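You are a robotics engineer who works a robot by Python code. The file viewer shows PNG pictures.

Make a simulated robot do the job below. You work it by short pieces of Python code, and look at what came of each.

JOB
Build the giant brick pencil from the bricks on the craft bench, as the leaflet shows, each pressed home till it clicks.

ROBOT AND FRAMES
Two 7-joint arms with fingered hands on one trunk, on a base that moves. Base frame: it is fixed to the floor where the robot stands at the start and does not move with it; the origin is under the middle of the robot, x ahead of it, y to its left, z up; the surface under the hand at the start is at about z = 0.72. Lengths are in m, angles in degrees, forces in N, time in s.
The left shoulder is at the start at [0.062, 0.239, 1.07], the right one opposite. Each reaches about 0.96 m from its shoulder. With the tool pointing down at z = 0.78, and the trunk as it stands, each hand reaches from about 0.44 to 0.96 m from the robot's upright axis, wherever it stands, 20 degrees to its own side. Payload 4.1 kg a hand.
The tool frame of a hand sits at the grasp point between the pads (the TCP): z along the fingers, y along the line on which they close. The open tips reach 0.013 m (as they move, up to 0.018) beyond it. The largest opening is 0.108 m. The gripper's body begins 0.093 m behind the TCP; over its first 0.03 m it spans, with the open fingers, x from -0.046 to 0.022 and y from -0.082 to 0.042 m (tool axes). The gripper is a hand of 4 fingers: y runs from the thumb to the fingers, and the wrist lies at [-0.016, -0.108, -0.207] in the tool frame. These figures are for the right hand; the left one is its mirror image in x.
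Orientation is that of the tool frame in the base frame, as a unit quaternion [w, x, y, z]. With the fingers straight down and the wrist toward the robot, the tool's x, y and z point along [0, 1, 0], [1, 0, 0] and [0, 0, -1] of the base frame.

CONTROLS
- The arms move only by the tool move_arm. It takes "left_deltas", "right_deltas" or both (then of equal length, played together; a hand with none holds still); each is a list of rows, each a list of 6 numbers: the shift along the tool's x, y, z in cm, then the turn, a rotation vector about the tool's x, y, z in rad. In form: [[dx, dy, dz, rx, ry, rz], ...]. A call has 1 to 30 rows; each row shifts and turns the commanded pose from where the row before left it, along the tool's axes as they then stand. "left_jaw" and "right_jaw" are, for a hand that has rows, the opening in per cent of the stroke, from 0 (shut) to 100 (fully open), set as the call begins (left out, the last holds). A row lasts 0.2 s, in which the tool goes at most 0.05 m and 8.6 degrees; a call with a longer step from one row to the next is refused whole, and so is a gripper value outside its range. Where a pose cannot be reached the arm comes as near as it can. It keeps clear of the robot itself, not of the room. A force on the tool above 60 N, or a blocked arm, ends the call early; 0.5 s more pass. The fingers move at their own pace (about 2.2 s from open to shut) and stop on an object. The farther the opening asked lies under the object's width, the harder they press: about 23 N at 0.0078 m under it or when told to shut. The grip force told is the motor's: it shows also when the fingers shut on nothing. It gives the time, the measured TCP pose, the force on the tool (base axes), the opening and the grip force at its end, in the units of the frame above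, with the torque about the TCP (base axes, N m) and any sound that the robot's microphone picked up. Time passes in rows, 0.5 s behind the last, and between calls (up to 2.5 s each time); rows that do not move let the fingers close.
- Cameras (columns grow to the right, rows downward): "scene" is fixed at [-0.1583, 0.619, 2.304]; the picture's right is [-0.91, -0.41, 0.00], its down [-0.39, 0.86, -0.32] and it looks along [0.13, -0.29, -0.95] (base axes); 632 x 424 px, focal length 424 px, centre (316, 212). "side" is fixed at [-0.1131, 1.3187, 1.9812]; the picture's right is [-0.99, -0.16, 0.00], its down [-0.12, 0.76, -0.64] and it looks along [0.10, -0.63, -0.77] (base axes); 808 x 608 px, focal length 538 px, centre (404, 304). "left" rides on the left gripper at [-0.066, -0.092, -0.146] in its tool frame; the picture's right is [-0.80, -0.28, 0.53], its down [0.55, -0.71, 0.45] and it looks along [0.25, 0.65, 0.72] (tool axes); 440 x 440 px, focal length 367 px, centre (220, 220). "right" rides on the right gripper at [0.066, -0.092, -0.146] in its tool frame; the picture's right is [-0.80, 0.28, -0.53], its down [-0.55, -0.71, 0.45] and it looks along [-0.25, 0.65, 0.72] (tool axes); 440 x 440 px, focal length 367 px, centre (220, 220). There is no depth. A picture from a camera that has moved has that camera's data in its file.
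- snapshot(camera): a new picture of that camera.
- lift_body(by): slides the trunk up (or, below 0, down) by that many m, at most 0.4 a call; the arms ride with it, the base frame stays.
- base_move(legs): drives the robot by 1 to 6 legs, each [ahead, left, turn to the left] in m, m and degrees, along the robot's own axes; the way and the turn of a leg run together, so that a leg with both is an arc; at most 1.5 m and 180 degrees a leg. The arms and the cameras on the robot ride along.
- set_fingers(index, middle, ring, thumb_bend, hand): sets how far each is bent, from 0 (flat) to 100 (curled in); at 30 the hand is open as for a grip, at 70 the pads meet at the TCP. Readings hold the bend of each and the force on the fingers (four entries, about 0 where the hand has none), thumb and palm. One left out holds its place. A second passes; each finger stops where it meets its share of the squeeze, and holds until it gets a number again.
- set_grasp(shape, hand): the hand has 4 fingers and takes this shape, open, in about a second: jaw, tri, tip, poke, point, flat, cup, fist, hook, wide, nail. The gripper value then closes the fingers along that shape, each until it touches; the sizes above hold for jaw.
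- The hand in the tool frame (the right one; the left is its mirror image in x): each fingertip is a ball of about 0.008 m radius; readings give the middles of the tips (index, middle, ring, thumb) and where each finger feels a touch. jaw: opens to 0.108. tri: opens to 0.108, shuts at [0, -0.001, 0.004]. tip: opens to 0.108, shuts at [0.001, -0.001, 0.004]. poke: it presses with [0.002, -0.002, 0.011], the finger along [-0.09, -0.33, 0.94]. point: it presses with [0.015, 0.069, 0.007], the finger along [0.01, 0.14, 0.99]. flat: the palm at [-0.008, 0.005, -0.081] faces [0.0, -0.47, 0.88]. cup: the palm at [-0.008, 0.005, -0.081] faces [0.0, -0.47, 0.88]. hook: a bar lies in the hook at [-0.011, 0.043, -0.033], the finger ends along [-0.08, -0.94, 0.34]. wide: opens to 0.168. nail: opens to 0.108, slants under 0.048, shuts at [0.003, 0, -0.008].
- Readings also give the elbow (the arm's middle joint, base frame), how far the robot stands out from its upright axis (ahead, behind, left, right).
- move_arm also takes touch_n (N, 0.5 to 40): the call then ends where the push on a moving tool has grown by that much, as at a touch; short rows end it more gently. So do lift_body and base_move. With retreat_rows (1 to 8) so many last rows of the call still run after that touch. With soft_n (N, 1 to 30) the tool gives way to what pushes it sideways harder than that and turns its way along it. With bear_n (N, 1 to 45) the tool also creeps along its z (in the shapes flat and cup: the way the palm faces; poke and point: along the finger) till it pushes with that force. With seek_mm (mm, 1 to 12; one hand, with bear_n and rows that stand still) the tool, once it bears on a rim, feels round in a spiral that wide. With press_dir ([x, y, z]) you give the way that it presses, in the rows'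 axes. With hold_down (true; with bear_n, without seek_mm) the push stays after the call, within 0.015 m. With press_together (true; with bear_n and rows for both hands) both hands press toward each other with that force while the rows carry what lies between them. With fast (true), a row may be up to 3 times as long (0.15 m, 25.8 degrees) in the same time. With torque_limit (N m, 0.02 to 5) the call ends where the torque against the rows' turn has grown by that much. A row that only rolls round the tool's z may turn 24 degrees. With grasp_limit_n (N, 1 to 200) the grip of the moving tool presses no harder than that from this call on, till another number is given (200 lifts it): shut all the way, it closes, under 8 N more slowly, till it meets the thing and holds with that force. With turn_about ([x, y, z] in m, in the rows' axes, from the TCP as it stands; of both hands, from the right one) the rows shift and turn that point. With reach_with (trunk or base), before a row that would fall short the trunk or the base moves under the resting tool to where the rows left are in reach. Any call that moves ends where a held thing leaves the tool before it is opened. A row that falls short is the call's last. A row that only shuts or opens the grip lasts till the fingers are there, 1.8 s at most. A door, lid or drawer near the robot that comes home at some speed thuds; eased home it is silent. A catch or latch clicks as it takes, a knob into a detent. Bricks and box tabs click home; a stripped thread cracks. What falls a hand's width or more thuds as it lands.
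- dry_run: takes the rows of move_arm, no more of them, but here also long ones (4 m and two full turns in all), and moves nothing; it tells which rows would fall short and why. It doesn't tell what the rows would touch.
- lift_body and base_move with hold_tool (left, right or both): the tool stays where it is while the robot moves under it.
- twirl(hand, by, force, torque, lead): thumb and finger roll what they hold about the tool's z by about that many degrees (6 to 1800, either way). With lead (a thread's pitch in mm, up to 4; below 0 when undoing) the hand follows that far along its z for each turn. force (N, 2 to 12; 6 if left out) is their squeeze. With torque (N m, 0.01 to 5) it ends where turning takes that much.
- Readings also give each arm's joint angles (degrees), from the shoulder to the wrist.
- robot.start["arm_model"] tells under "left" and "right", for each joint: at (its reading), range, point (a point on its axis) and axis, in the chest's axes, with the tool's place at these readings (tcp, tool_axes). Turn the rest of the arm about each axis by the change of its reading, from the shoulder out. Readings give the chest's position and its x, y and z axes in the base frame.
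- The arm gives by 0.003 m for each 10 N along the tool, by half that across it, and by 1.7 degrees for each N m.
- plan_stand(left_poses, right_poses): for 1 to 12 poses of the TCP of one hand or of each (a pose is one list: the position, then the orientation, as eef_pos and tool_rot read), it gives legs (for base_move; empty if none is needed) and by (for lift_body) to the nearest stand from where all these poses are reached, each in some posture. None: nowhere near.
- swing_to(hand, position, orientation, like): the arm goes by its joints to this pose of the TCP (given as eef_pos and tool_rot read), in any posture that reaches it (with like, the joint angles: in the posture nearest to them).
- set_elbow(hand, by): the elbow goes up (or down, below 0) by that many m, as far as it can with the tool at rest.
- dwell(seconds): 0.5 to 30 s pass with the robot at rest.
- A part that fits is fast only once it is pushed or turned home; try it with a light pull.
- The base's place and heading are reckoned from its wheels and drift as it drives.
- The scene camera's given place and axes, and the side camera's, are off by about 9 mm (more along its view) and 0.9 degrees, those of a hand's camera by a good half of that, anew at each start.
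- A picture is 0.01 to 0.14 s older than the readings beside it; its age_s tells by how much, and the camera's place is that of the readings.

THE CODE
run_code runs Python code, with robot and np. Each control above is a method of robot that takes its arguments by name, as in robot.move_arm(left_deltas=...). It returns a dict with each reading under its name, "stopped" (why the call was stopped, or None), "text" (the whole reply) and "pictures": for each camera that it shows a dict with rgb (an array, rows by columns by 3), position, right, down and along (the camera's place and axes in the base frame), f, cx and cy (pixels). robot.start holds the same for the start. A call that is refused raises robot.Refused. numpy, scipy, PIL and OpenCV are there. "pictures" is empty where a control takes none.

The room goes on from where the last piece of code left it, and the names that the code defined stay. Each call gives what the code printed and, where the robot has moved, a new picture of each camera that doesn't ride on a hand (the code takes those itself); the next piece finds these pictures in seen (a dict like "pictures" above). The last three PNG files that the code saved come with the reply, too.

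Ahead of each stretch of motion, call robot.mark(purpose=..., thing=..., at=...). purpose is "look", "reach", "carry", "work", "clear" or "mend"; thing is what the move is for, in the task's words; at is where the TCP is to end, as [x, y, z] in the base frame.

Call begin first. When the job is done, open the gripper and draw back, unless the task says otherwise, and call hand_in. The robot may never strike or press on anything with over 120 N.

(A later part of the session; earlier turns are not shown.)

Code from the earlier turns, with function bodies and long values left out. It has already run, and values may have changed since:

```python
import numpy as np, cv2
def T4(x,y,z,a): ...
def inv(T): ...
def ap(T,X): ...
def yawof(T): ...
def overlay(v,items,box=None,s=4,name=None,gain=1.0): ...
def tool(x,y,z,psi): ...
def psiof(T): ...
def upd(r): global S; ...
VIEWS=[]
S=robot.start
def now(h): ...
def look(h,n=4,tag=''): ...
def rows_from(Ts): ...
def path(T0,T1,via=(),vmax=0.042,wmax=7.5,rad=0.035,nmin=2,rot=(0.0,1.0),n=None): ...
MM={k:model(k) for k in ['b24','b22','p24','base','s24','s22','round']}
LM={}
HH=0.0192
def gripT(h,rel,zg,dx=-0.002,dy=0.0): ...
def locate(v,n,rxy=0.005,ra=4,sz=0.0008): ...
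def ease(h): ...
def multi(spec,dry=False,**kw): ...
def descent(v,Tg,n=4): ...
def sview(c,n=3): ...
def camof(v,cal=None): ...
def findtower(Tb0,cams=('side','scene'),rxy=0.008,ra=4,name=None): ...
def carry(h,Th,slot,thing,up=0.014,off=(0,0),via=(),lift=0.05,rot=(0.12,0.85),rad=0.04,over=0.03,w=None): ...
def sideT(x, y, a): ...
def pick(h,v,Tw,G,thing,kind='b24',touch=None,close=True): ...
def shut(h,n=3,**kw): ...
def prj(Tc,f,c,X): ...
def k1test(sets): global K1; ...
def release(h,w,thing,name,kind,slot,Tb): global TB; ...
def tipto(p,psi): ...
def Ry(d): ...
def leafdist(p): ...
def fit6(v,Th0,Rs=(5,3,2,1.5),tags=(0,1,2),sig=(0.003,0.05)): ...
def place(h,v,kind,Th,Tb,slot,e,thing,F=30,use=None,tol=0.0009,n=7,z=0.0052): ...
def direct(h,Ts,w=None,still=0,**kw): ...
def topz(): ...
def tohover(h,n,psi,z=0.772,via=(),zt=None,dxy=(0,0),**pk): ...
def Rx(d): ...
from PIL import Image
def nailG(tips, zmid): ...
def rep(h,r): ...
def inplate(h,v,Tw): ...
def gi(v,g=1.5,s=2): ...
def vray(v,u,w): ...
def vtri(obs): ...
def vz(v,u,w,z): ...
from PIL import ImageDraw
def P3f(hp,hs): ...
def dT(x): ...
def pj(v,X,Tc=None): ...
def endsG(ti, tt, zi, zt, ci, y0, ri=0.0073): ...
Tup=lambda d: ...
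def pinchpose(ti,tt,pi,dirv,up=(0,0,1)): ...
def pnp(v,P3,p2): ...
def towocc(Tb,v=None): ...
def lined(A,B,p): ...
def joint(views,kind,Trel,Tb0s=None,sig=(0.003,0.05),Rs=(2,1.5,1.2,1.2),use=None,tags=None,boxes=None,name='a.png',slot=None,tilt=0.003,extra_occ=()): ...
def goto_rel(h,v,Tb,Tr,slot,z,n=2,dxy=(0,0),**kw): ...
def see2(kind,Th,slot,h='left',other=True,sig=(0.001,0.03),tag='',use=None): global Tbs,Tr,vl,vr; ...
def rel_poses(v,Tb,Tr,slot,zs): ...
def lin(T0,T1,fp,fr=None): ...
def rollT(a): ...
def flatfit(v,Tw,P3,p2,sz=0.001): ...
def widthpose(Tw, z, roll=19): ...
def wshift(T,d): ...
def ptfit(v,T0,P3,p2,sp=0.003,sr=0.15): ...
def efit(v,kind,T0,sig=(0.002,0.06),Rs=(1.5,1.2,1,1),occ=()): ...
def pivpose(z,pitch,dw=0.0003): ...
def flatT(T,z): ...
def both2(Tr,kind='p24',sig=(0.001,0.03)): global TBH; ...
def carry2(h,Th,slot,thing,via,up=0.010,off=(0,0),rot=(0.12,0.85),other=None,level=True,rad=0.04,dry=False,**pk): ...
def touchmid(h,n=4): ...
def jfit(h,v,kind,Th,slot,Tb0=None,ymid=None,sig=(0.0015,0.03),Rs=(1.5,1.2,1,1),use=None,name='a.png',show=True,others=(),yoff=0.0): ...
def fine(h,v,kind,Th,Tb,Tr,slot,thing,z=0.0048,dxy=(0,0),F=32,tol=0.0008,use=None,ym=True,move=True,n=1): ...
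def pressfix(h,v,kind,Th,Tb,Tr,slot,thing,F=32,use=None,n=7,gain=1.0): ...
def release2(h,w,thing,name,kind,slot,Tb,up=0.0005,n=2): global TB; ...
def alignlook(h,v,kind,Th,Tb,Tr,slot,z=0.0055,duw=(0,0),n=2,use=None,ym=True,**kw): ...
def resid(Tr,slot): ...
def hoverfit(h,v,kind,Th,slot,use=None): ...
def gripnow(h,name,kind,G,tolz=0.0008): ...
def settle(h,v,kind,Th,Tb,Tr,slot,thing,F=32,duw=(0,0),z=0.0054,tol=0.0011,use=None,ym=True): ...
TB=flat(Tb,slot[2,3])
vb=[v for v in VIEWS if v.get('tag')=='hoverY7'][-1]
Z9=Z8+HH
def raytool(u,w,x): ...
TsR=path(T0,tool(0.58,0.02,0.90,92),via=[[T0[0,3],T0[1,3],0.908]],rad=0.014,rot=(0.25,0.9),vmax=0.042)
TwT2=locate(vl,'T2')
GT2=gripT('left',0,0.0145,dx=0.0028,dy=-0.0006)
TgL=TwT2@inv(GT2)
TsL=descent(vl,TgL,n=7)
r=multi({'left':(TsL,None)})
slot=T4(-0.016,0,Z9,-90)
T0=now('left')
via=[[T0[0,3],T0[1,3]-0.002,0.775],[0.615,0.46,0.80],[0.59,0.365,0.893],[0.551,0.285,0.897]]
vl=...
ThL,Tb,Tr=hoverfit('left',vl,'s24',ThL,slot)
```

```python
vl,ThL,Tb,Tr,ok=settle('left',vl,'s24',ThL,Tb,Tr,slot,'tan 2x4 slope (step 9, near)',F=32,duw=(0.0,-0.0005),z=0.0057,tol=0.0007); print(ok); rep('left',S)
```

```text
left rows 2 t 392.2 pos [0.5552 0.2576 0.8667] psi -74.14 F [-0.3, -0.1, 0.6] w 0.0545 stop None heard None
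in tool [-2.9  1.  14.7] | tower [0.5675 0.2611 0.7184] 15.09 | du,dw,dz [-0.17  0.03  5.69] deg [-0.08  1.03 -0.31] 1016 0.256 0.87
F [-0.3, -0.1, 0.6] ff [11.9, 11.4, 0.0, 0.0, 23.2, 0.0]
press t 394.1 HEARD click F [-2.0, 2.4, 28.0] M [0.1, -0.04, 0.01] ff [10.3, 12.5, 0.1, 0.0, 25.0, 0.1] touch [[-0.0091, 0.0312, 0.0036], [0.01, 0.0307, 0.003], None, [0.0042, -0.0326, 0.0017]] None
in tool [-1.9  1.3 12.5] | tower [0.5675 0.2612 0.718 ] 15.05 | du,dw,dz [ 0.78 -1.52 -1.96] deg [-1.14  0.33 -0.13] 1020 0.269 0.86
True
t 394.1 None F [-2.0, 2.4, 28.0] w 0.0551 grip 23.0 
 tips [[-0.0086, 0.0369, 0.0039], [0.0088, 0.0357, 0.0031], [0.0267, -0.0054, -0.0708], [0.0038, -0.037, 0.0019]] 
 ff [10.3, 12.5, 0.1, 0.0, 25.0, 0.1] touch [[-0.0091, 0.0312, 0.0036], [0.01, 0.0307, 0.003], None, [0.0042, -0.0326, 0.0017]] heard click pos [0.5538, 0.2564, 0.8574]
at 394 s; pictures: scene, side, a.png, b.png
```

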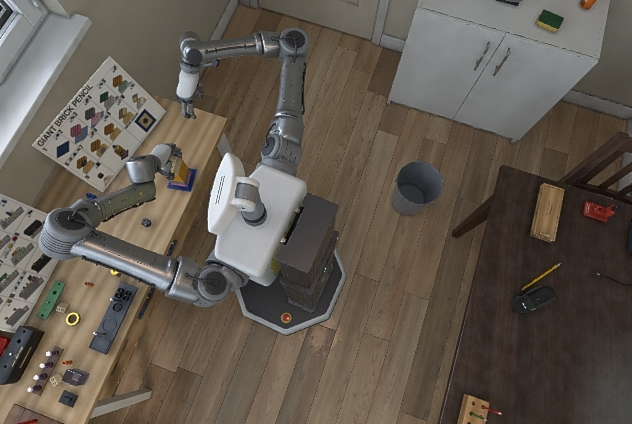

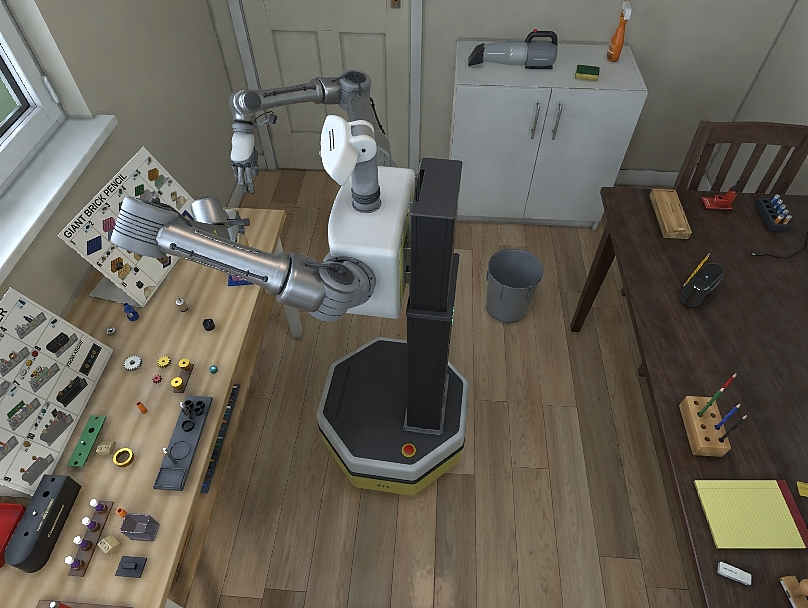

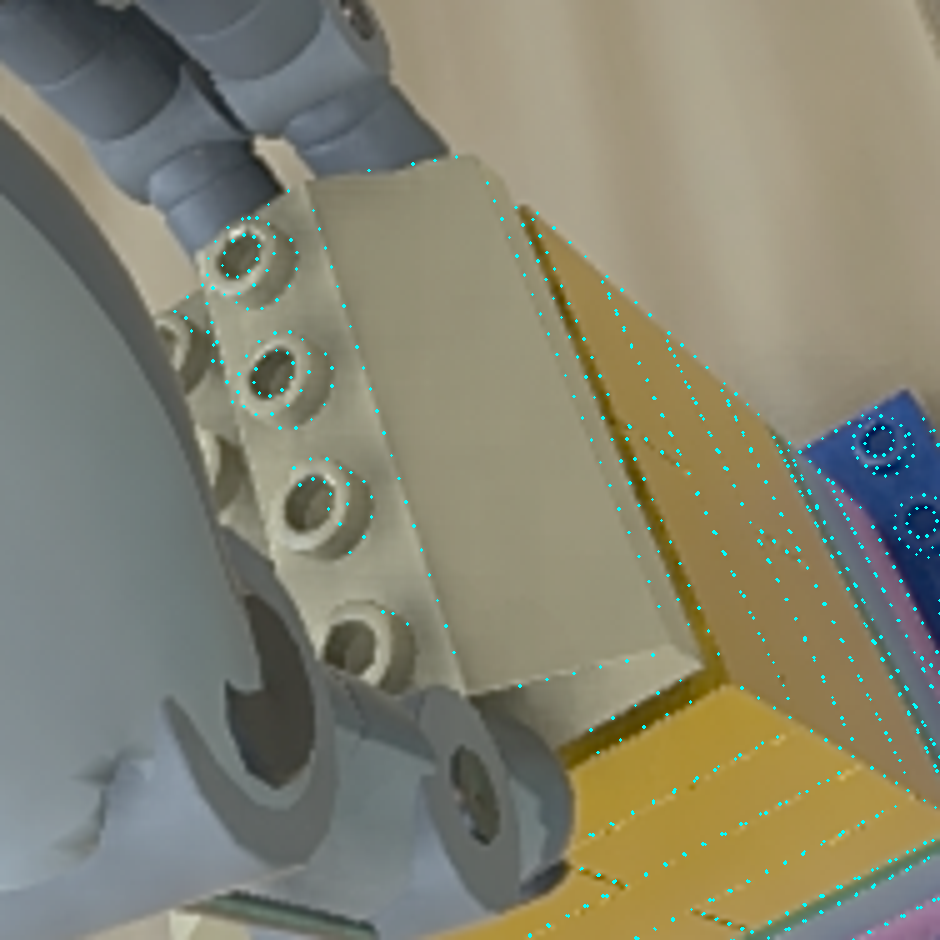

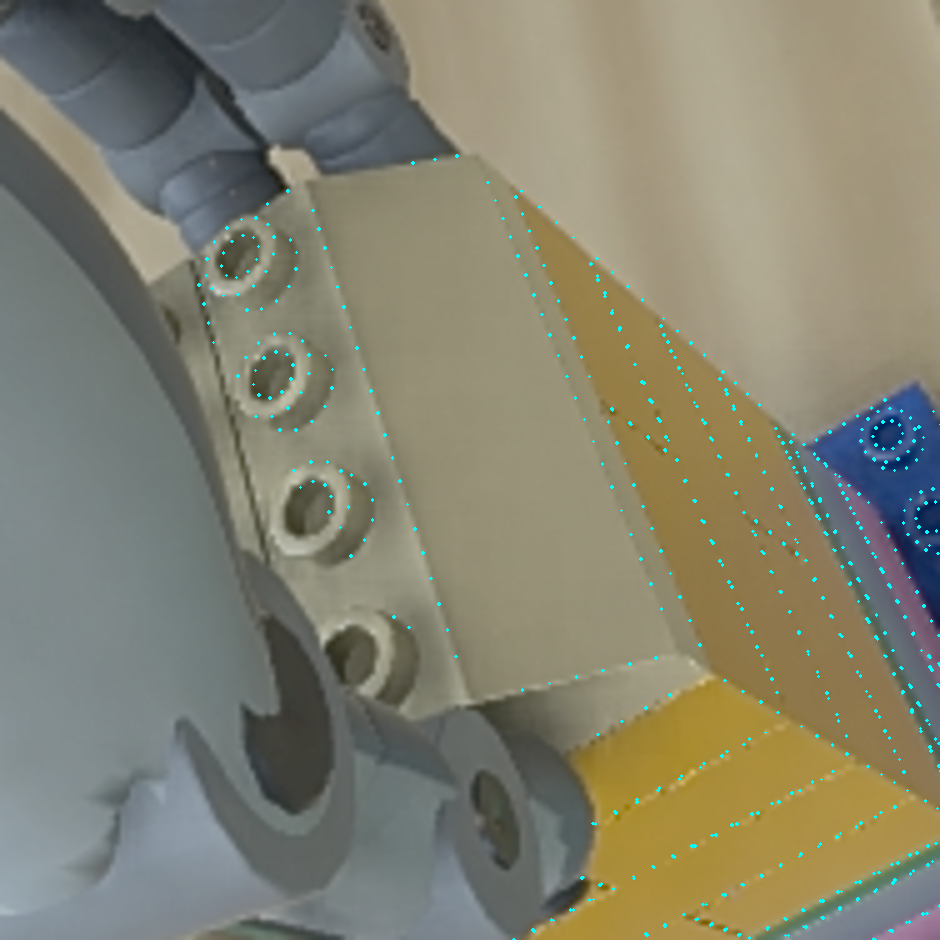

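```python
vl=release2('left',0.072,'tan 2x4 slope (step 9, near)','T2','s24',slot,Tb,up=-0.0003)
print(TB[:3,3].round(4),yawof(TB),topz())
Z10=Z9+HH; T0=now('left'); up=T4(0,0,0.05,0)@T0
def dr(Ts,label):
    t=robot.dry_run(left_deltas=rows_from(Ts))['text']; print(label,':',t[:700].split('left fingertips')[0],'\n')
pW=(TB@T4(0,0.016,Z10+0.014,0))[:3,3]; pM=(TB@T4(0,-0.016,Z10+0.014,0))[:3,3]
dr([T0,up,tool(pW[0],pW[1],pW[2]+0.03,-120),tool(pW[0],pW[1],pW[2]+0.03,-165),tool(*pW,-165)],'tower -165')
dr([T0,up,tool(pM[0],pM[1],pM[2]+0.03,-30),tool(pM[0],pM[1],pM[2]+0.03,15),tool(*pM,15)],'tower 15')
dr([T0,up,tool(0.65,0.6,0.87,-30),tool(0.705,0.878,0.82,11.8),tool(0.705,0.878,0.733,11.8)],'S1 12')
dr([T0,up,tool(0.65,0.6,0.87,-120),tool(0.705,0.878,0.82,-168),tool(0.705,0.878,0.733,-168)],'S1 -168')
dr([T0,up,tool(0.62,0.7,0.87,-50),tool(0.5976,1.10,0.83,-28.4),tool(0.5976,1.10,0.733,-28.4)],'S2 -28')
```

```text
ease [-0.036 -0.058 -1.285  0.     0.     0.   ] F [1.0, -1.2, 2.6] [11.3, 12.3, 0.0, 0.1, 22.1, 0.0] None None
open t 396.9 w 0.0721 F [0.0, -0.4, -0.2] [0.1, 0.0, 0.0, 0.0, 0.1, 0.0] None
tower top [0.5673 0.2598 0.8663] dz mm -0.97 yaw 15.52 tilt [-0.04  0.04] 213 0.25 0.77
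[0.5673 0.2598 0.7201] 15.520697760829865 0.8718
tower -165 : every row is in reach
 

tower 15 : every row is in reach
 

S1 12 : every row is in reach
 

S1 -168 : every row is in reach
 

S2 -28 : every row is in reach
at 397 s; pictures: scene, side, a.png
```

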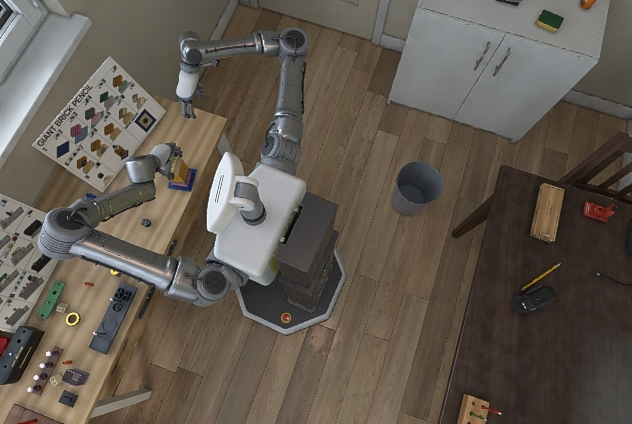

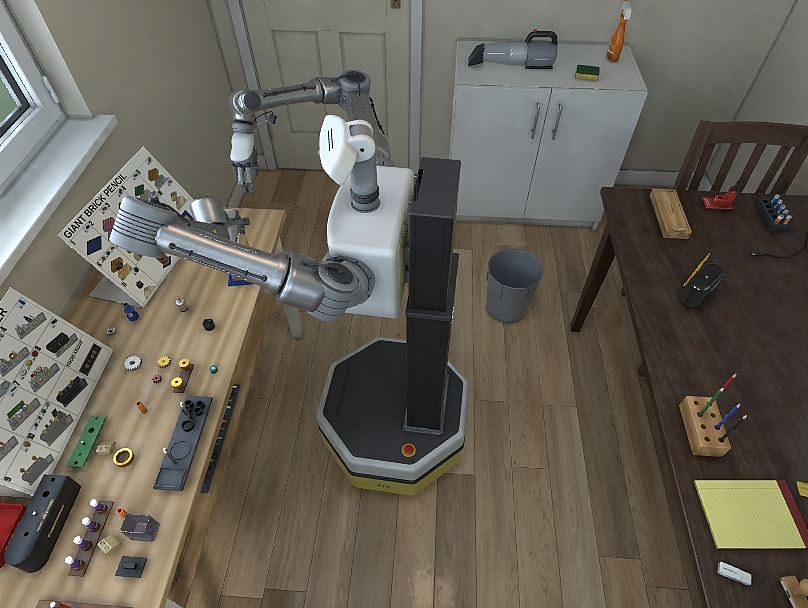

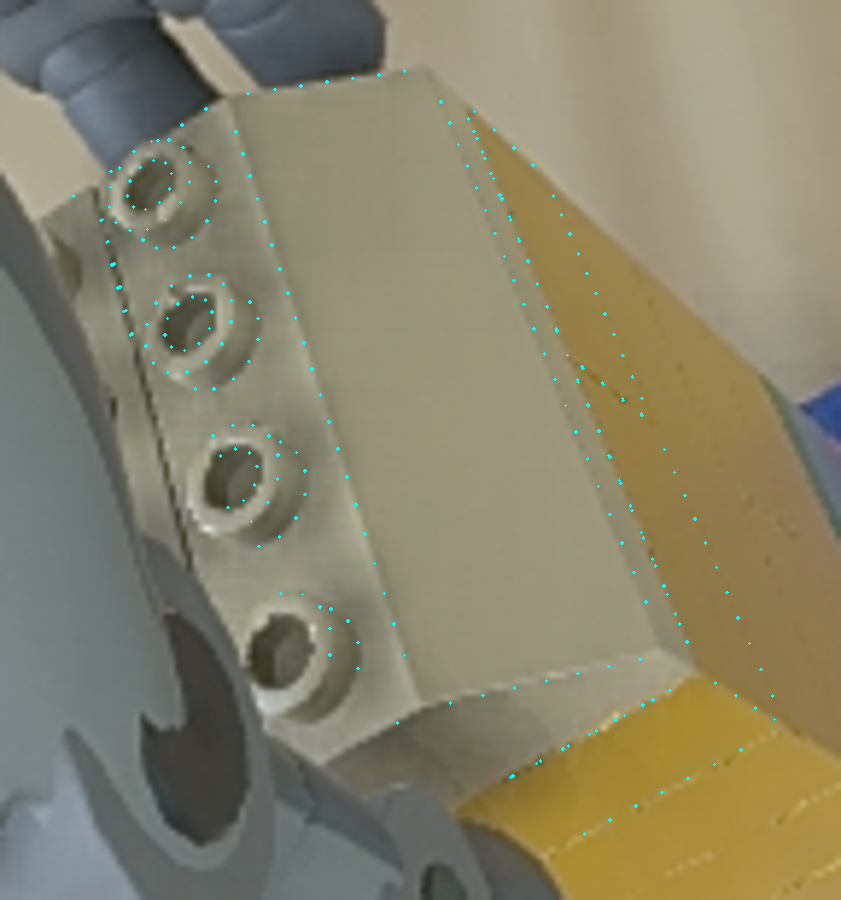

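```python
vs=sview('side',12); vc=sview('scene',12)
def crop(v,box,s,g=1.2): return Image.fromarray(np.clip(v['rgb']*g,0,255).astype(np.uint8)).crop(box).resize(((box[2]-box[0])*s,(box[3]-box[1])*s),Image.LANCZOS)
crop(vs,(20,400,220,600),5).save('a.png'); crop(vc,(10,280,130,420),7).save('b.png')
print([ (i,v.get('tag'),np.round(v['tl'][:3,3],3).tolist(),round(psiof(v['tl']))) for i,v in enumerate(VIEWS) if v.get('hand')=='left' and 'tl' in v and v['tl'][1,3]>0.65])
```

```text
[(2, 'stand', [0.47, 0.914, 0.938], 0), (27, 'hover greenB', [0.612, 0.79, 0.771], -68), (59, 'nail', [0.612, 0.791, 0.77], -68), (61, 'nail64', [0.612, 0.791, 0.771], -68), (62, 'near greenB', [0.614, 0.788, 0.736], -69), (63, '', [0.614, 0.788, 0.736], -69), (64, '', [0.614, 0.789, 0.734], -65), (65, '', [0.613, 0.788, 0.732], -65), (66, '', [0.613, 0.789, 0.731], -65), (67, '', [0.614, 0.787, 0.733], -65), (68, '', [0.614, 0.789, 0.734], -65), (69, '', [0.614, 0.788, 0.74], -65), (70, 'greenB width', [0.614, 0.788, 0.741], -157), (71, '', [0.614, 0.788, 0.722], -157), (72, '', [0.614, 0.788, 0.721], -157), (73, '', [0.614, 0.788, 0.733], -157), (74, '', [0.614, 0.788, 0.733], -157), (75, '', [0.614, 0.788, 0.733], -157), (184, 'hoverY7', [0.732, 0.758, 0.778], -102), (194, 'hoverY7', [0.732, 0.759, 0.778], -102), (197, 'around', [0.734, 0.76, 0.738], -102), (198, 'grip', [0.733, 0.758, 0.741], -102)]
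at 397 s; pictures: a.png, b.png
```

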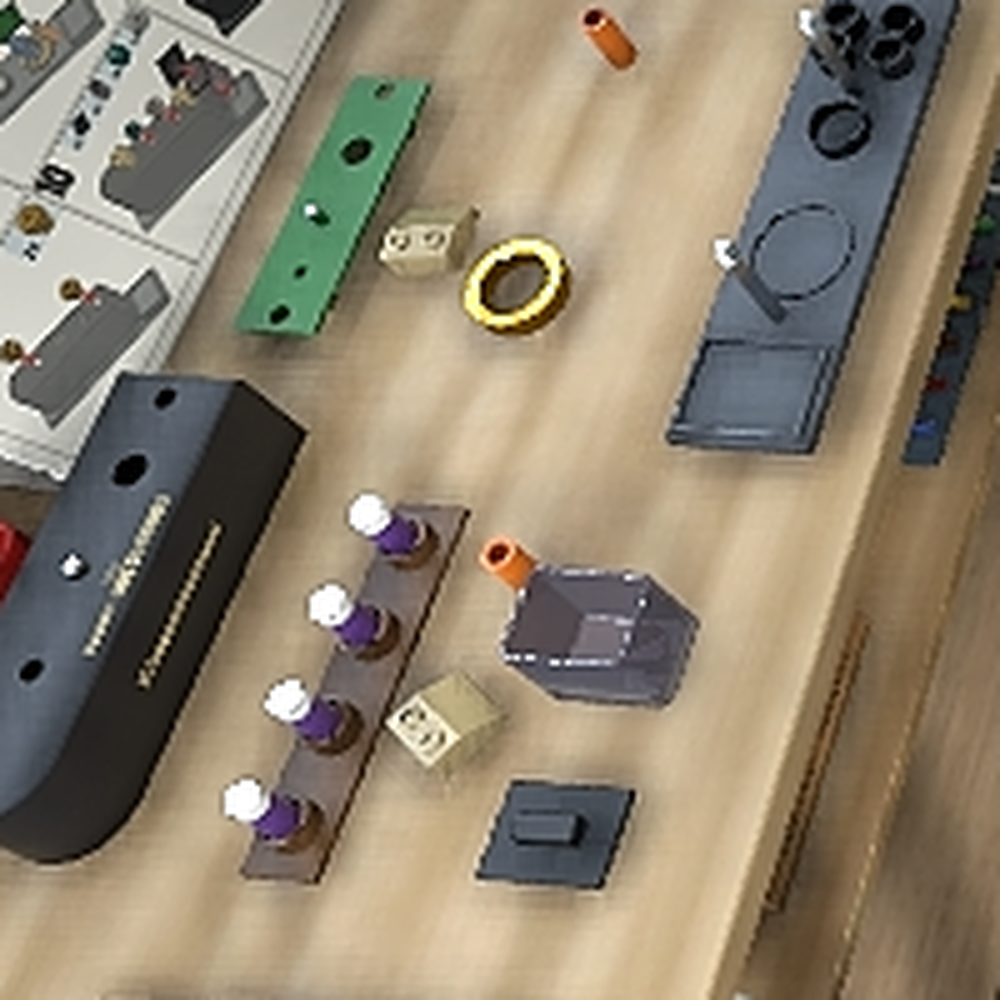

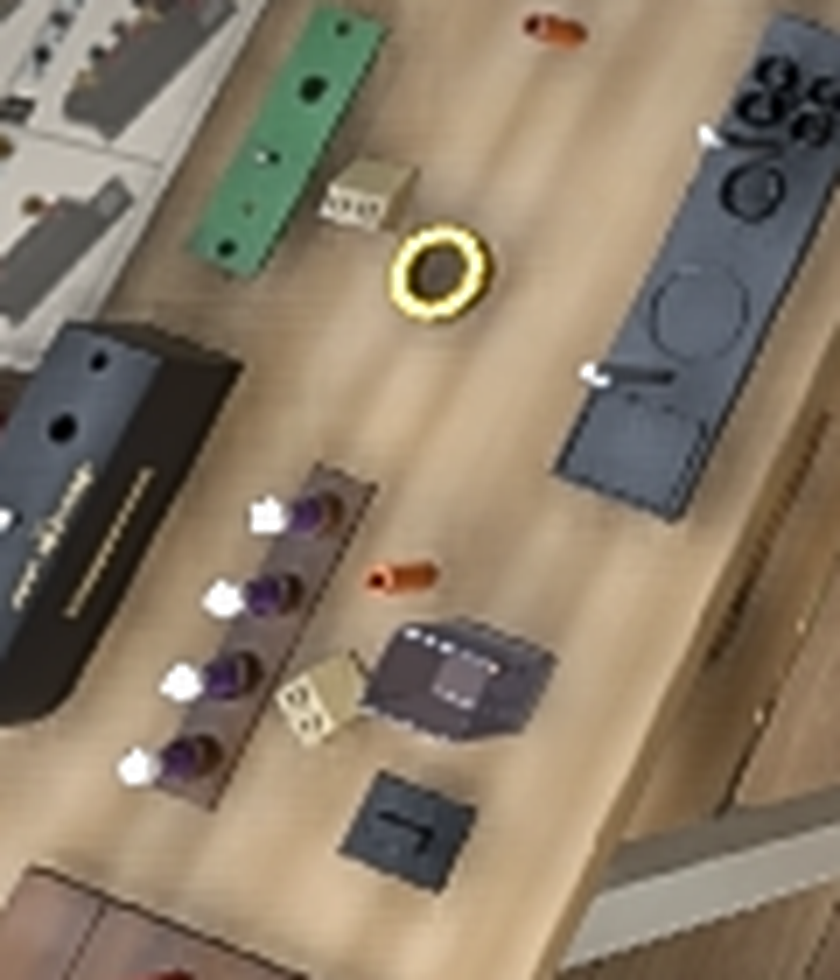

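```python
T0=now('left'); q=LM['S1']
TsL=path(T0,tool(q[0]-0.001,q[1]+0.003,0.782,q[3]),via=[[T0[0,3],T0[1,3],0.908],[0.69,0.81,0.835]],rad=0.014,rot=(0.12,0.9),vmax=0.045,wmax=8)
print([np.round(T[:3,3],3).tolist()+[round(psiof(T))] for T in TsL])
robot.mark(purpose='reach',thing='tan 2x2 slope (step 10, first)',at=[float(q[0]),float(q[1]),0.733])
r=multi({'left':(TsL,None)})
vl=look('left',8,'hoverS1'); TwS1=locate(vl,'S1',rxy=0.01,ra=12)
overlay(vl,[(camof(vl),TwS1,MM['s22'])],box=(0,0,440,440),s=2,name='b.png',gain=1.1)
overlay(vl,[(camof(vl),TwS1,MM['s22'])],s=8,name='a.png',gain=1.1)
```

```text
[[0.555, 0.256, 0.859, -74], [0.555, 0.256, 0.874, -74], [0.557, 0.265, 0.906, -74], [0.567, 0.306, 0.901, -72], [0.577, 0.348, 0.896, -65], [0.587, 0.389, 0.89, -59], [0.597, 0.431, 0.885, -52], [0.608, 0.472, 0.88, -45], [0.618, 0.514, 0.874, -39], [0.628, 0.555, 0.869, -32], [0.638, 0.597, 0.863, -25], [0.648, 0.638, 0.858, -19], [0.658, 0.68, 0.852, -12], [0.668, 0.721, 0.847, -5], [0.678, 0.763, 0.841, 1], [0.689, 0.804, 0.835, 8], [0.696, 0.84, 0.813, 12], [0.701, 0.869, 0.791, 12], [0.704, 0.881, 0.782, 12]]
left rows 18 t 401.6 pos [0.7057 0.8854 0.784 ] err mm [2.1 4.6 2. ] psi 11.56 tilt [-0.   0.3] F [1.0, 0.6, 0.4] w 0.0715 q [  87.   88. -121.  107.   43.  -29.   82.]
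stop None heard None
held: in tool mm [-6.33 -1.77 65.42] | world [0.7052 0.8792 0.7186] yaw 11.7 tilt [0. 0.] 128 0.239 0.84
at 402 s; pictures: scene, side, b.png, a.png
```

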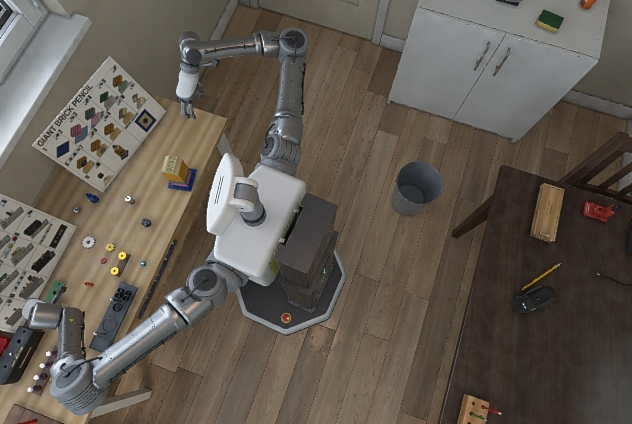

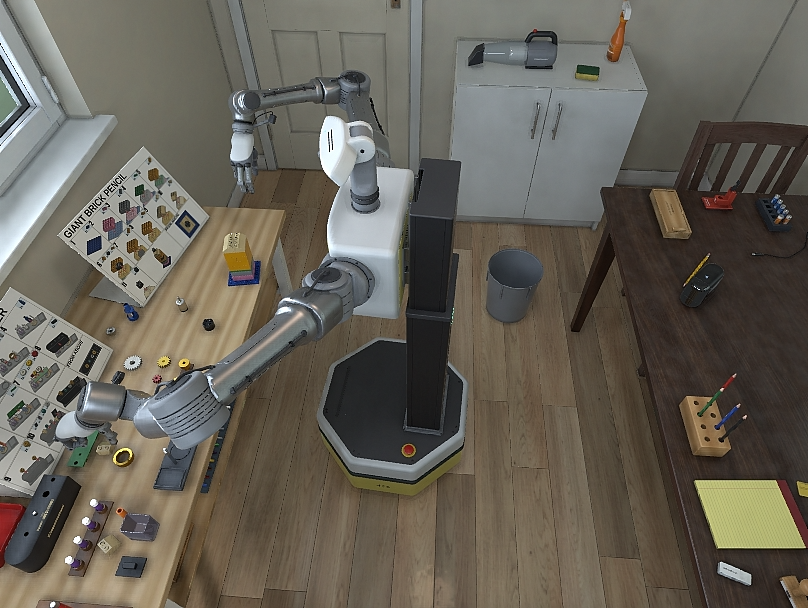

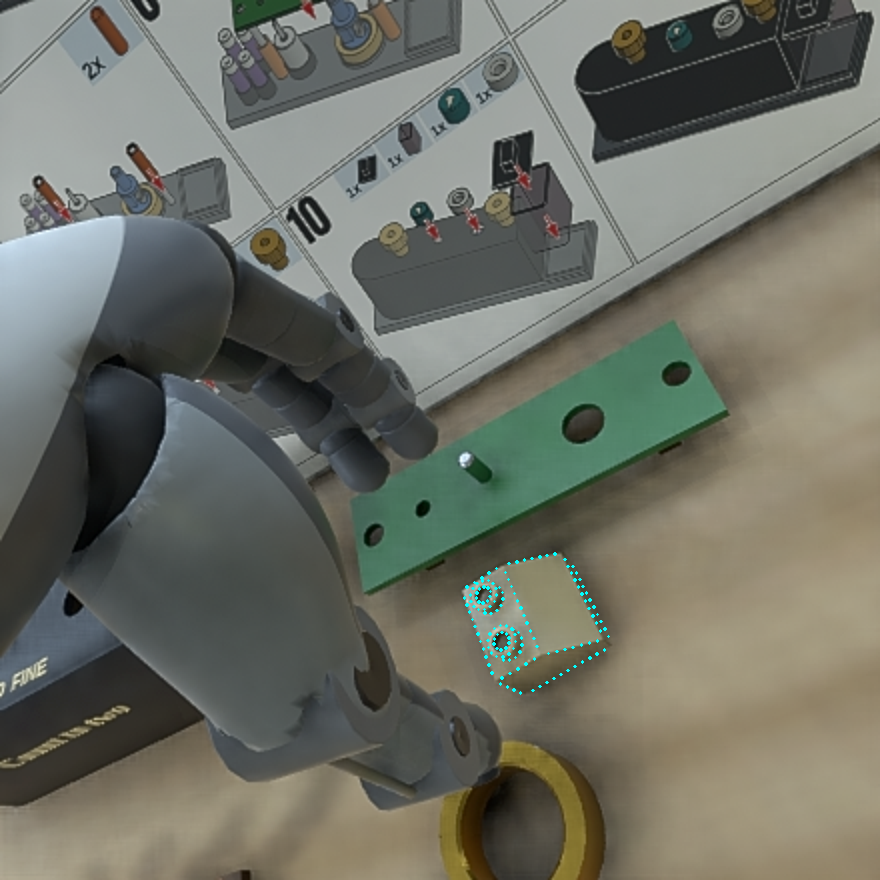

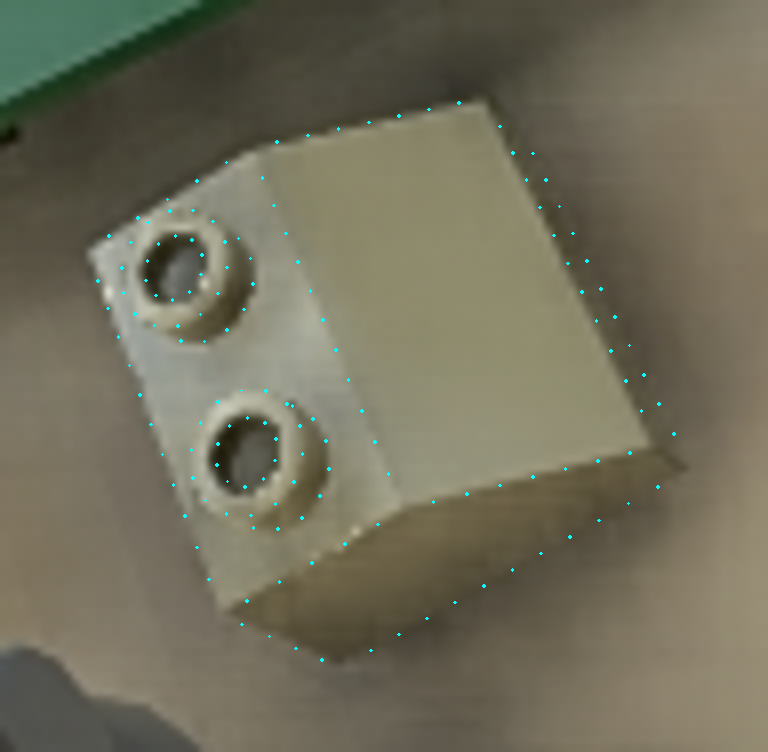

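```python
X=vtri([(vb,274,380),(vl,364,205.5)]); X=np.array(X[0] if isinstance(X,tuple) else X); print('board corner',X)
GS=gripT('left',0,0.0135,dx=0.0028); TgL=TwS1@inv(GS)
zb=X[2]
P=np.array([vz(vl,u,w,zb) for u,w in [(364,205.5),(274,250),(183.5,295)]]); print('board edge',(ap(inv(TgL),P)*1000).round(1).tolist())
print('pin',(ap(inv(TgL),vz(vl,243,238,zb)[None])*1000).round(1))
for z in (0.728,0.732):
    P=np.array([vz(vl,u,w,z) for u,w in [(256,370.5),(272,375),(286,390),(236,380)]]); print('ring',z,(ap(inv(TgL),P)*1000).round(1).tolist())
```

```text
board corner [0.7424402  0.80301905 0.73597154]
board edge [[-84.5, 20.5, -3.9], [-24.8, 28.3, -3.9], [47.2, 37.4, -3.9]]
pin [[-9.4 50.1 -3.9]]
ring 0.728 [[18.6, -29.5, 4.1], [10.4, -36.0, 4.1], [6.1, -46.3, 4.1], [32.6, -28.7, 4.1]]
ring 0.732 [[17.0, -30.9, 0.1], [9.0, -37.2, 0.1], [4.7, -47.4, 0.1], [30.7, -30.1, 0.1]]
at 402 s; pictures: none, as the robot has not moved
```

```python
vgrip=[v for v in VIEWS if v.get('tag')=='grip' and v['hand']=='left' and abs(v['tl'][1,3]-0.758)<0.01][-1]
varo=[v for v in VIEWS if v.get('tag')=='around' and v['hand']=='left' and abs(v['tl'][1,3]-0.76)<0.01][-1]
def showtool(v,pts,name,box=(130,130,280,290),s=6):
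    Tc=camof(v); im=crop(v,box,s,1.5); d=ImageDraw.Draw(im)
    for col,P in pts:
        uv=pj(v,ap(v['tl'],np.array(P)))
        for u,w in uv: x,y=(u+0.5-box[0])*s,(w+0.5-box[1])*s; d.ellipse((x-2,y-2,x+2,y+2),fill=col)
    im.save(name)
from PIL import ImageDraw
for v,nm,y0 in ((vgrip,'a.png',0.0187),(varo,'b.png',0.0277)):
    pts=[('red',[[-0.0095,y0,0.004]])]
    for dy,col in ((0.0,'cyan'),(0.008,'lime'),(0.016,'yellow'),(0.024,'magenta')):
        pts.append((col,[[-0.0095-0.008,y0+dy,z] for z in np.arange(0.004,-0.04,-0.004)]))
    showtool(v,pts,nm)
# the right hand as the left camera saw it from behind
vv=[v for v in VIEWS if v.get('tag')=='hoverY7'][0]
crop(vs,(225,120,275,200),12,1.3).save('c.png')
```

```text
at 402 s; pictures: a.png, b.png, c.png
```

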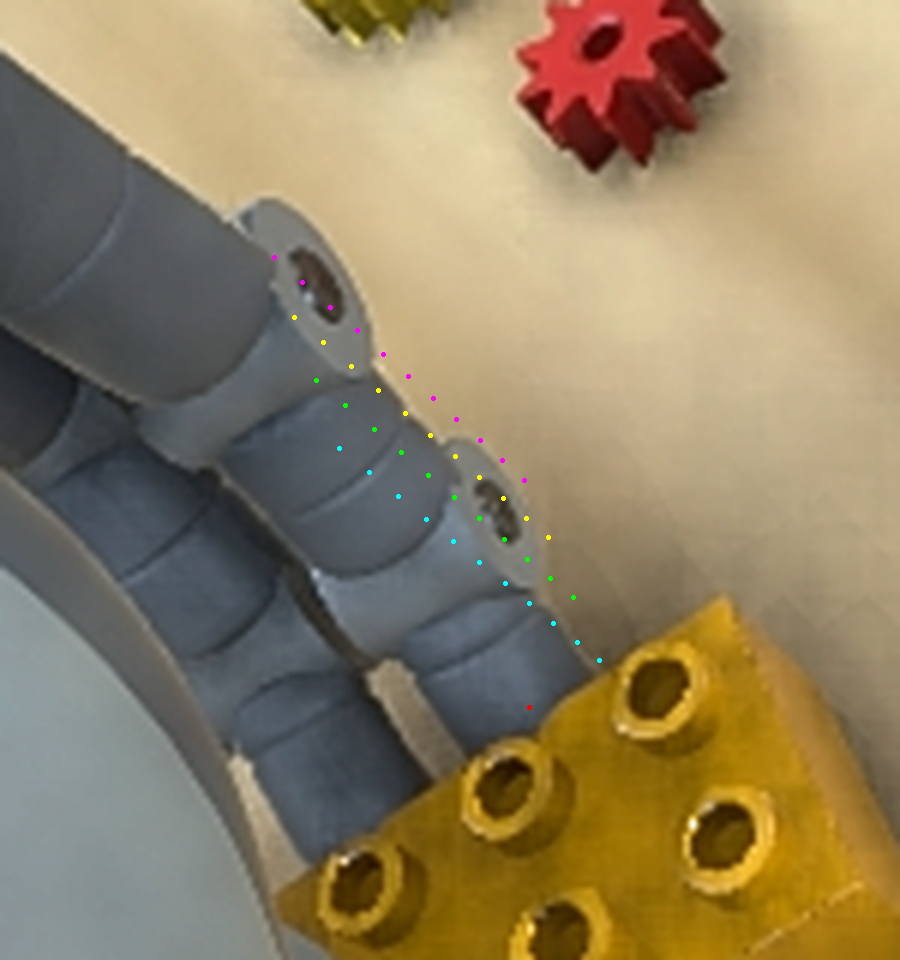

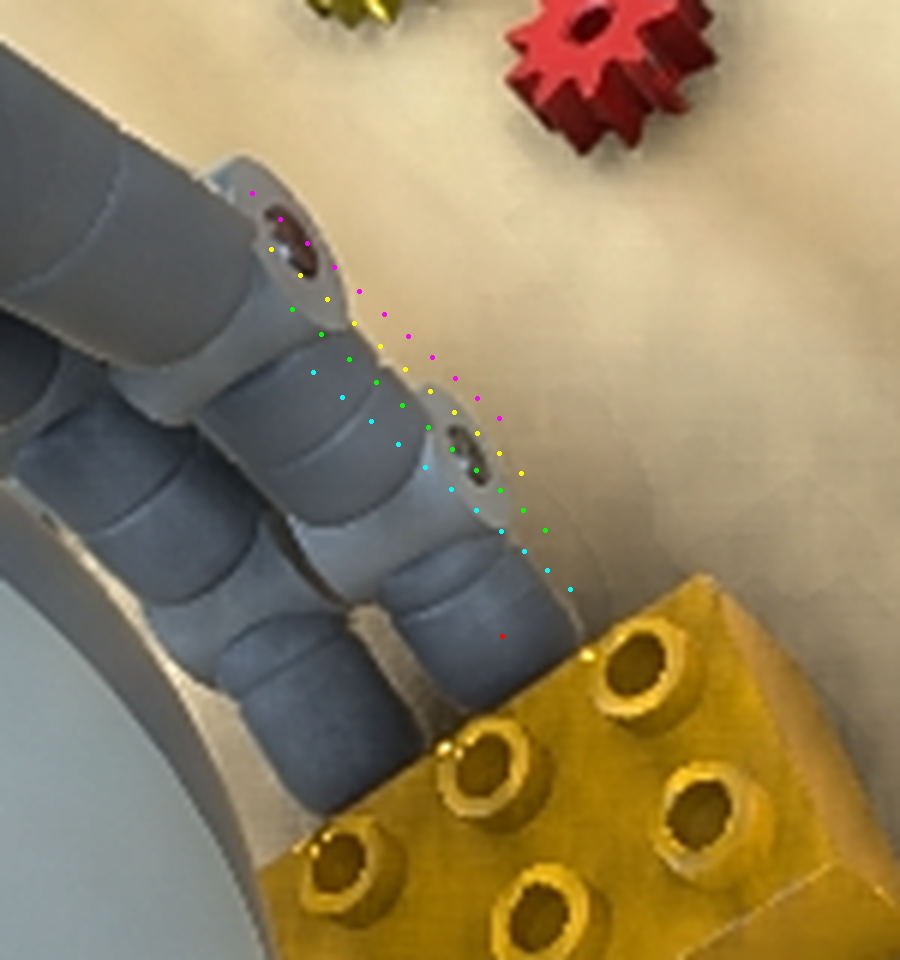

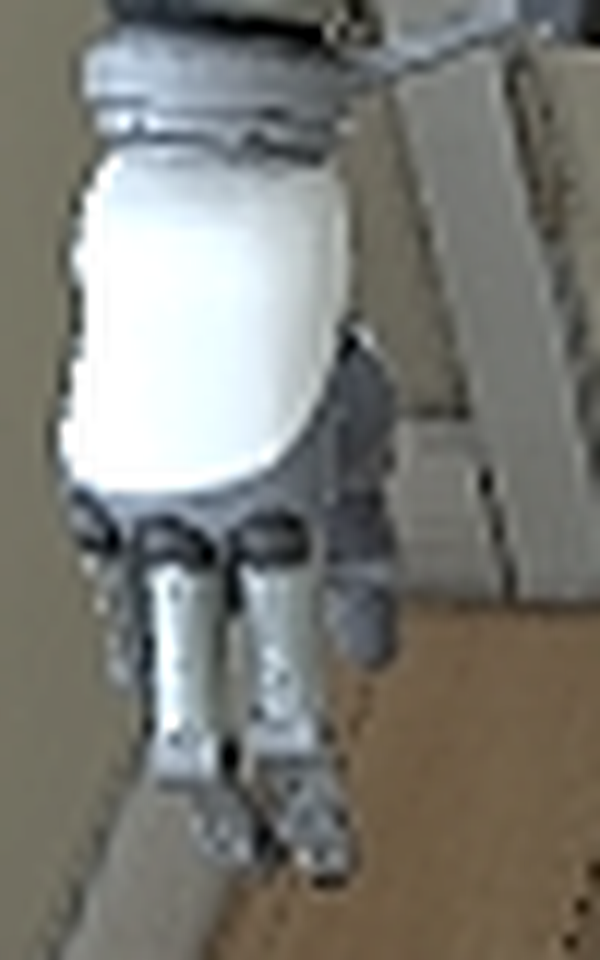

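```python
robot.mark(purpose='reach',thing='tan 2x2 slope (step 10, first)',at=[0.704,0.883,0.739])
r=upd(robot.set_grasp(shape='tip',hand='left')); rep('left',r)
vl=look('left',6,'hoverS1tip'); TwS1=locate(vl,'S1')
GS=gripT('left',0,0.0205,dx=0.0045,dy=0.0012); print(GS.round(4))
Tg=TwS1@inv(GS); T1=T4(0,0,0.020,0)@Tg
TsL=path(vl['tl'],T1,n=8); print([np.round(T[:3,3],4).tolist() for T in TsL])
r=multi({'left':(TsL,0.034)}); rep('left',r)
vl=look('left',8,'nearS1'); TwS1=locate(vl,'S1'); print(ap(inv(TwS1)@vl['tl'],np.array(S['left_fingertips']))*1000)
overlay(vl,[(camof(vl),TwS1,MM['s22'])],box=(120,140,360,380),s=4,name='a.png',gain=1.1)
```

```text
t 402.5 None F [0.3, -1.1, 0.2] w 0.1055 grip 0.0 
 tips [[-0.0006, 0.0615, 0.0029], [0.0109, -0.0039, -0.0459], [0.0264, -0.0083, -0.0602], [0.0066, -0.0596, 0.0016]] 
 ff [0.0, 0.0, 0.0, 0.0, 0.1, 0.0] touch None heard None pos [0.7051, 0.8835, 0.7841]
held: in tool mm [-6.21 -1.72 65.47] | world [0.7053 0.8793 0.7185] yaw 11.66 tilt [ 0.01 -0.  ] 125 0.239 0.86
[[ 0.      1.      0.     -0.0045]
 [ 1.      0.      0.      0.0012]
 [ 0.      0.     -1.      0.0205]
 [ 0.      0.      0.      1.    ]]
[[0.7057, 0.8854, 0.784], [0.7056, 0.8853, 0.7827], [0.7052, 0.885, 0.7793], [0.7048, 0.8847, 0.7754], [0.7045, 0.8844, 0.7715], [0.7041, 0.8841, 0.7676], [0.7037, 0.8838, 0.7637], [0.7033, 0.8836, 0.7604], [0.7032, 0.8835, 0.759]]
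left rows 8 t 404.6 pos [0.7044 0.8812 0.7595] err mm [ 1.2 -2.3  0.5] psi 11.46 tilt [-0.03  0.17] F [0.1, -0.1, 0.0] w 0.0338 q [  82.   87. -119.  106.   38.  -28.   87.]
stop None heard None
t 404.6 None F [0.1, -0.1, 0.0] w 0.0338 grip 0.0 
 tips [[-0.0012, 0.0223, 0.0036], [0.011, -0.0038, -0.0512], [0.0263, -0.0074, -0.059], [0.0006, -0.0239, 0.003]] 
 ff [0.1, 0.0, 0.0, 0.0, 0.1, 0.1] touch None heard None pos [0.7033, 0.88, 0.7586]
held: in tool mm [-2.77  1.7  40.44] | world [0.7066 0.8789 0.7191] yaw 11.54 tilt [0. 0.] 82 0.21 0.91
[[ 20.60155325   1.42761346  36.84670865]
 [ -5.48650527  13.50020054  91.68060186]
 [ -9.06579821  28.78182998  99.52601222]
 [-25.59593544   3.29056482  37.44791654]]
at 405 s; pictures: scene, side, a.png
```

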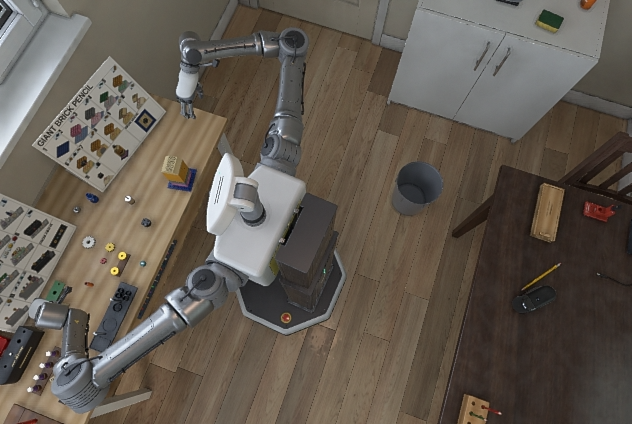

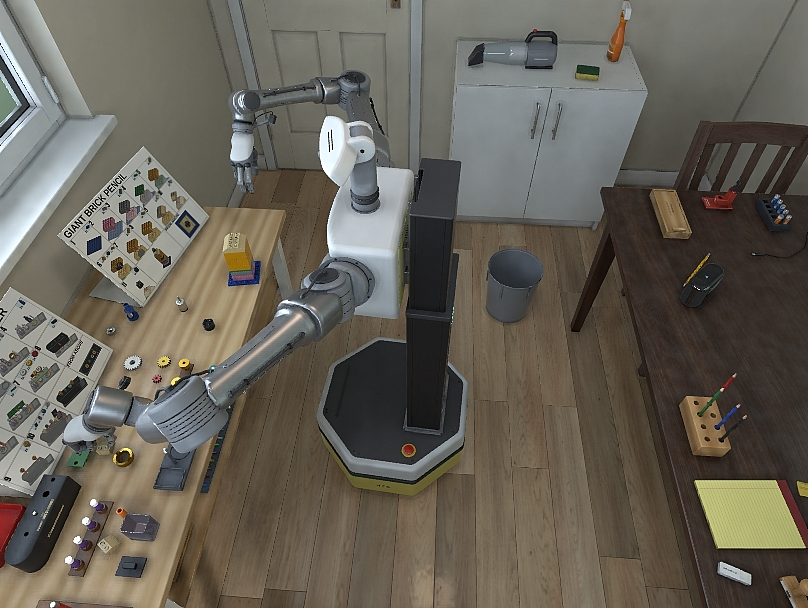

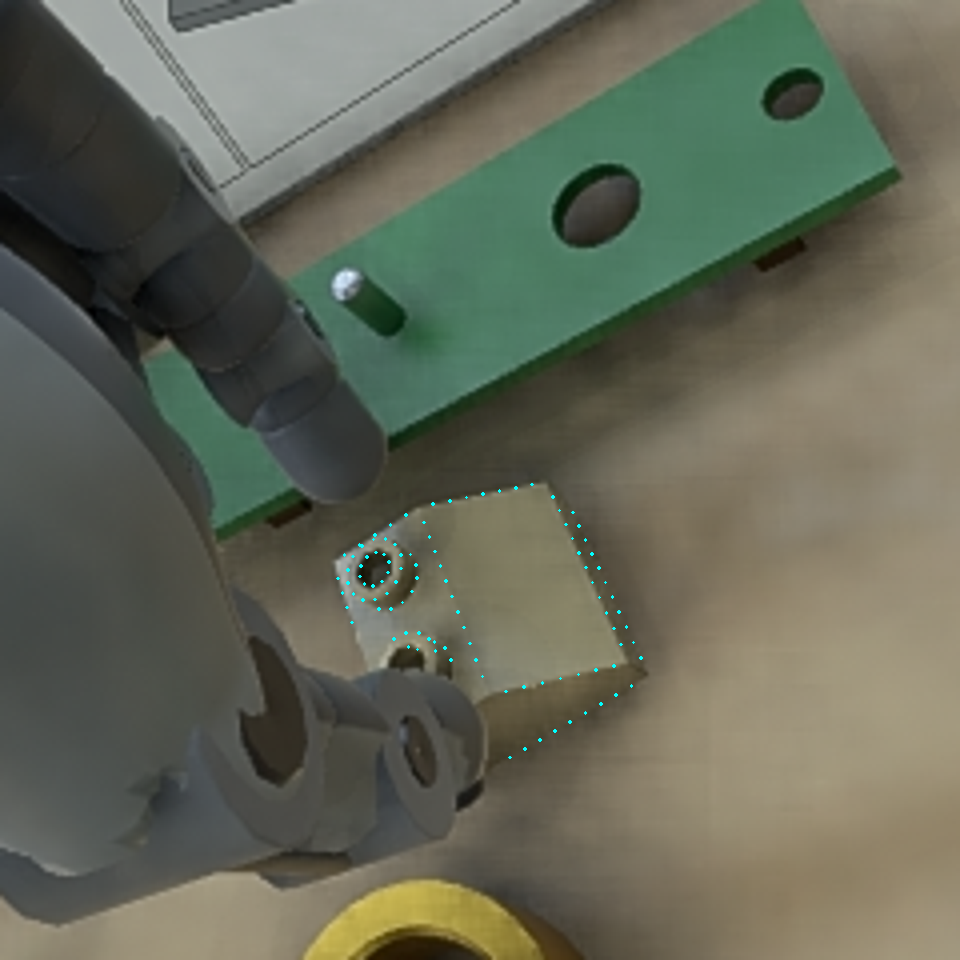

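```python
GS=gripT('left',0,0.0203,dx=0.0048,dy=-0.0004); Tg=TwS1@inv(GS)
TsL=descent(vl,Tg,n=4); print([np.round(T[:3,3],4).tolist() for T in TsL])
r=multi({'left':(TsL,None)},touch_n=4); rep('left',r)
vl=look('left',6,'aroundS1'); TwS1b=locate(vl,'S1'); print(ap(inv(TwS1b)@vl['tl'],np.array(S['left_fingertips']))[[0,3]]*1000)
overlay(vl,[(camof(vl),TwS1b,MM['s22'])],box=(120,140,360,380),s=4,name='a.png',gain=1.1)
```

```text
[[0.7044, 0.8812, 0.7595], [0.7051, 0.8822, 0.7568], [0.7059, 0.8835, 0.7497], [0.706, 0.8837, 0.7424], [0.706, 0.8837, 0.7394]]
left rows 4 t 406.0 pos [0.7045 0.8847 0.7376] err mm [-1.5  1.1 -1.8] psi 12.08 tilt [ 0.15 -0.28] F [-0.1, -0.1, -0.1] w 0.0347 q [  78.   86. -117.  103.   34.  -27.   90.]
stop None heard None
t 406.0 None F [-0.1, -0.1, -0.1] w 0.0347 grip 0.1 
 tips [[0.0002, 0.0242, 0.004], [0.0085, -0.0034, -0.0519], [0.0263, -0.0074, -0.059], [0.0013, -0.0244, 0.0029]] 
 ff [0.1, 0.0, 0.1, 0.0, 0.1, 0.1] touch None heard None pos [0.7043, 0.8839, 0.7362]
held: in tool mm [-6.24 -0.82 18.88] | world [0.7051 0.8784 0.7187] yaw 11.6 tilt [ 0. -0.] 97 0.324 0.86
[[ 24.94729881   6.71954294  14.88349209]
 [-23.66173351   7.42473302  15.90559003]]
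at 406 s; pictures: scene, side, a.png
```

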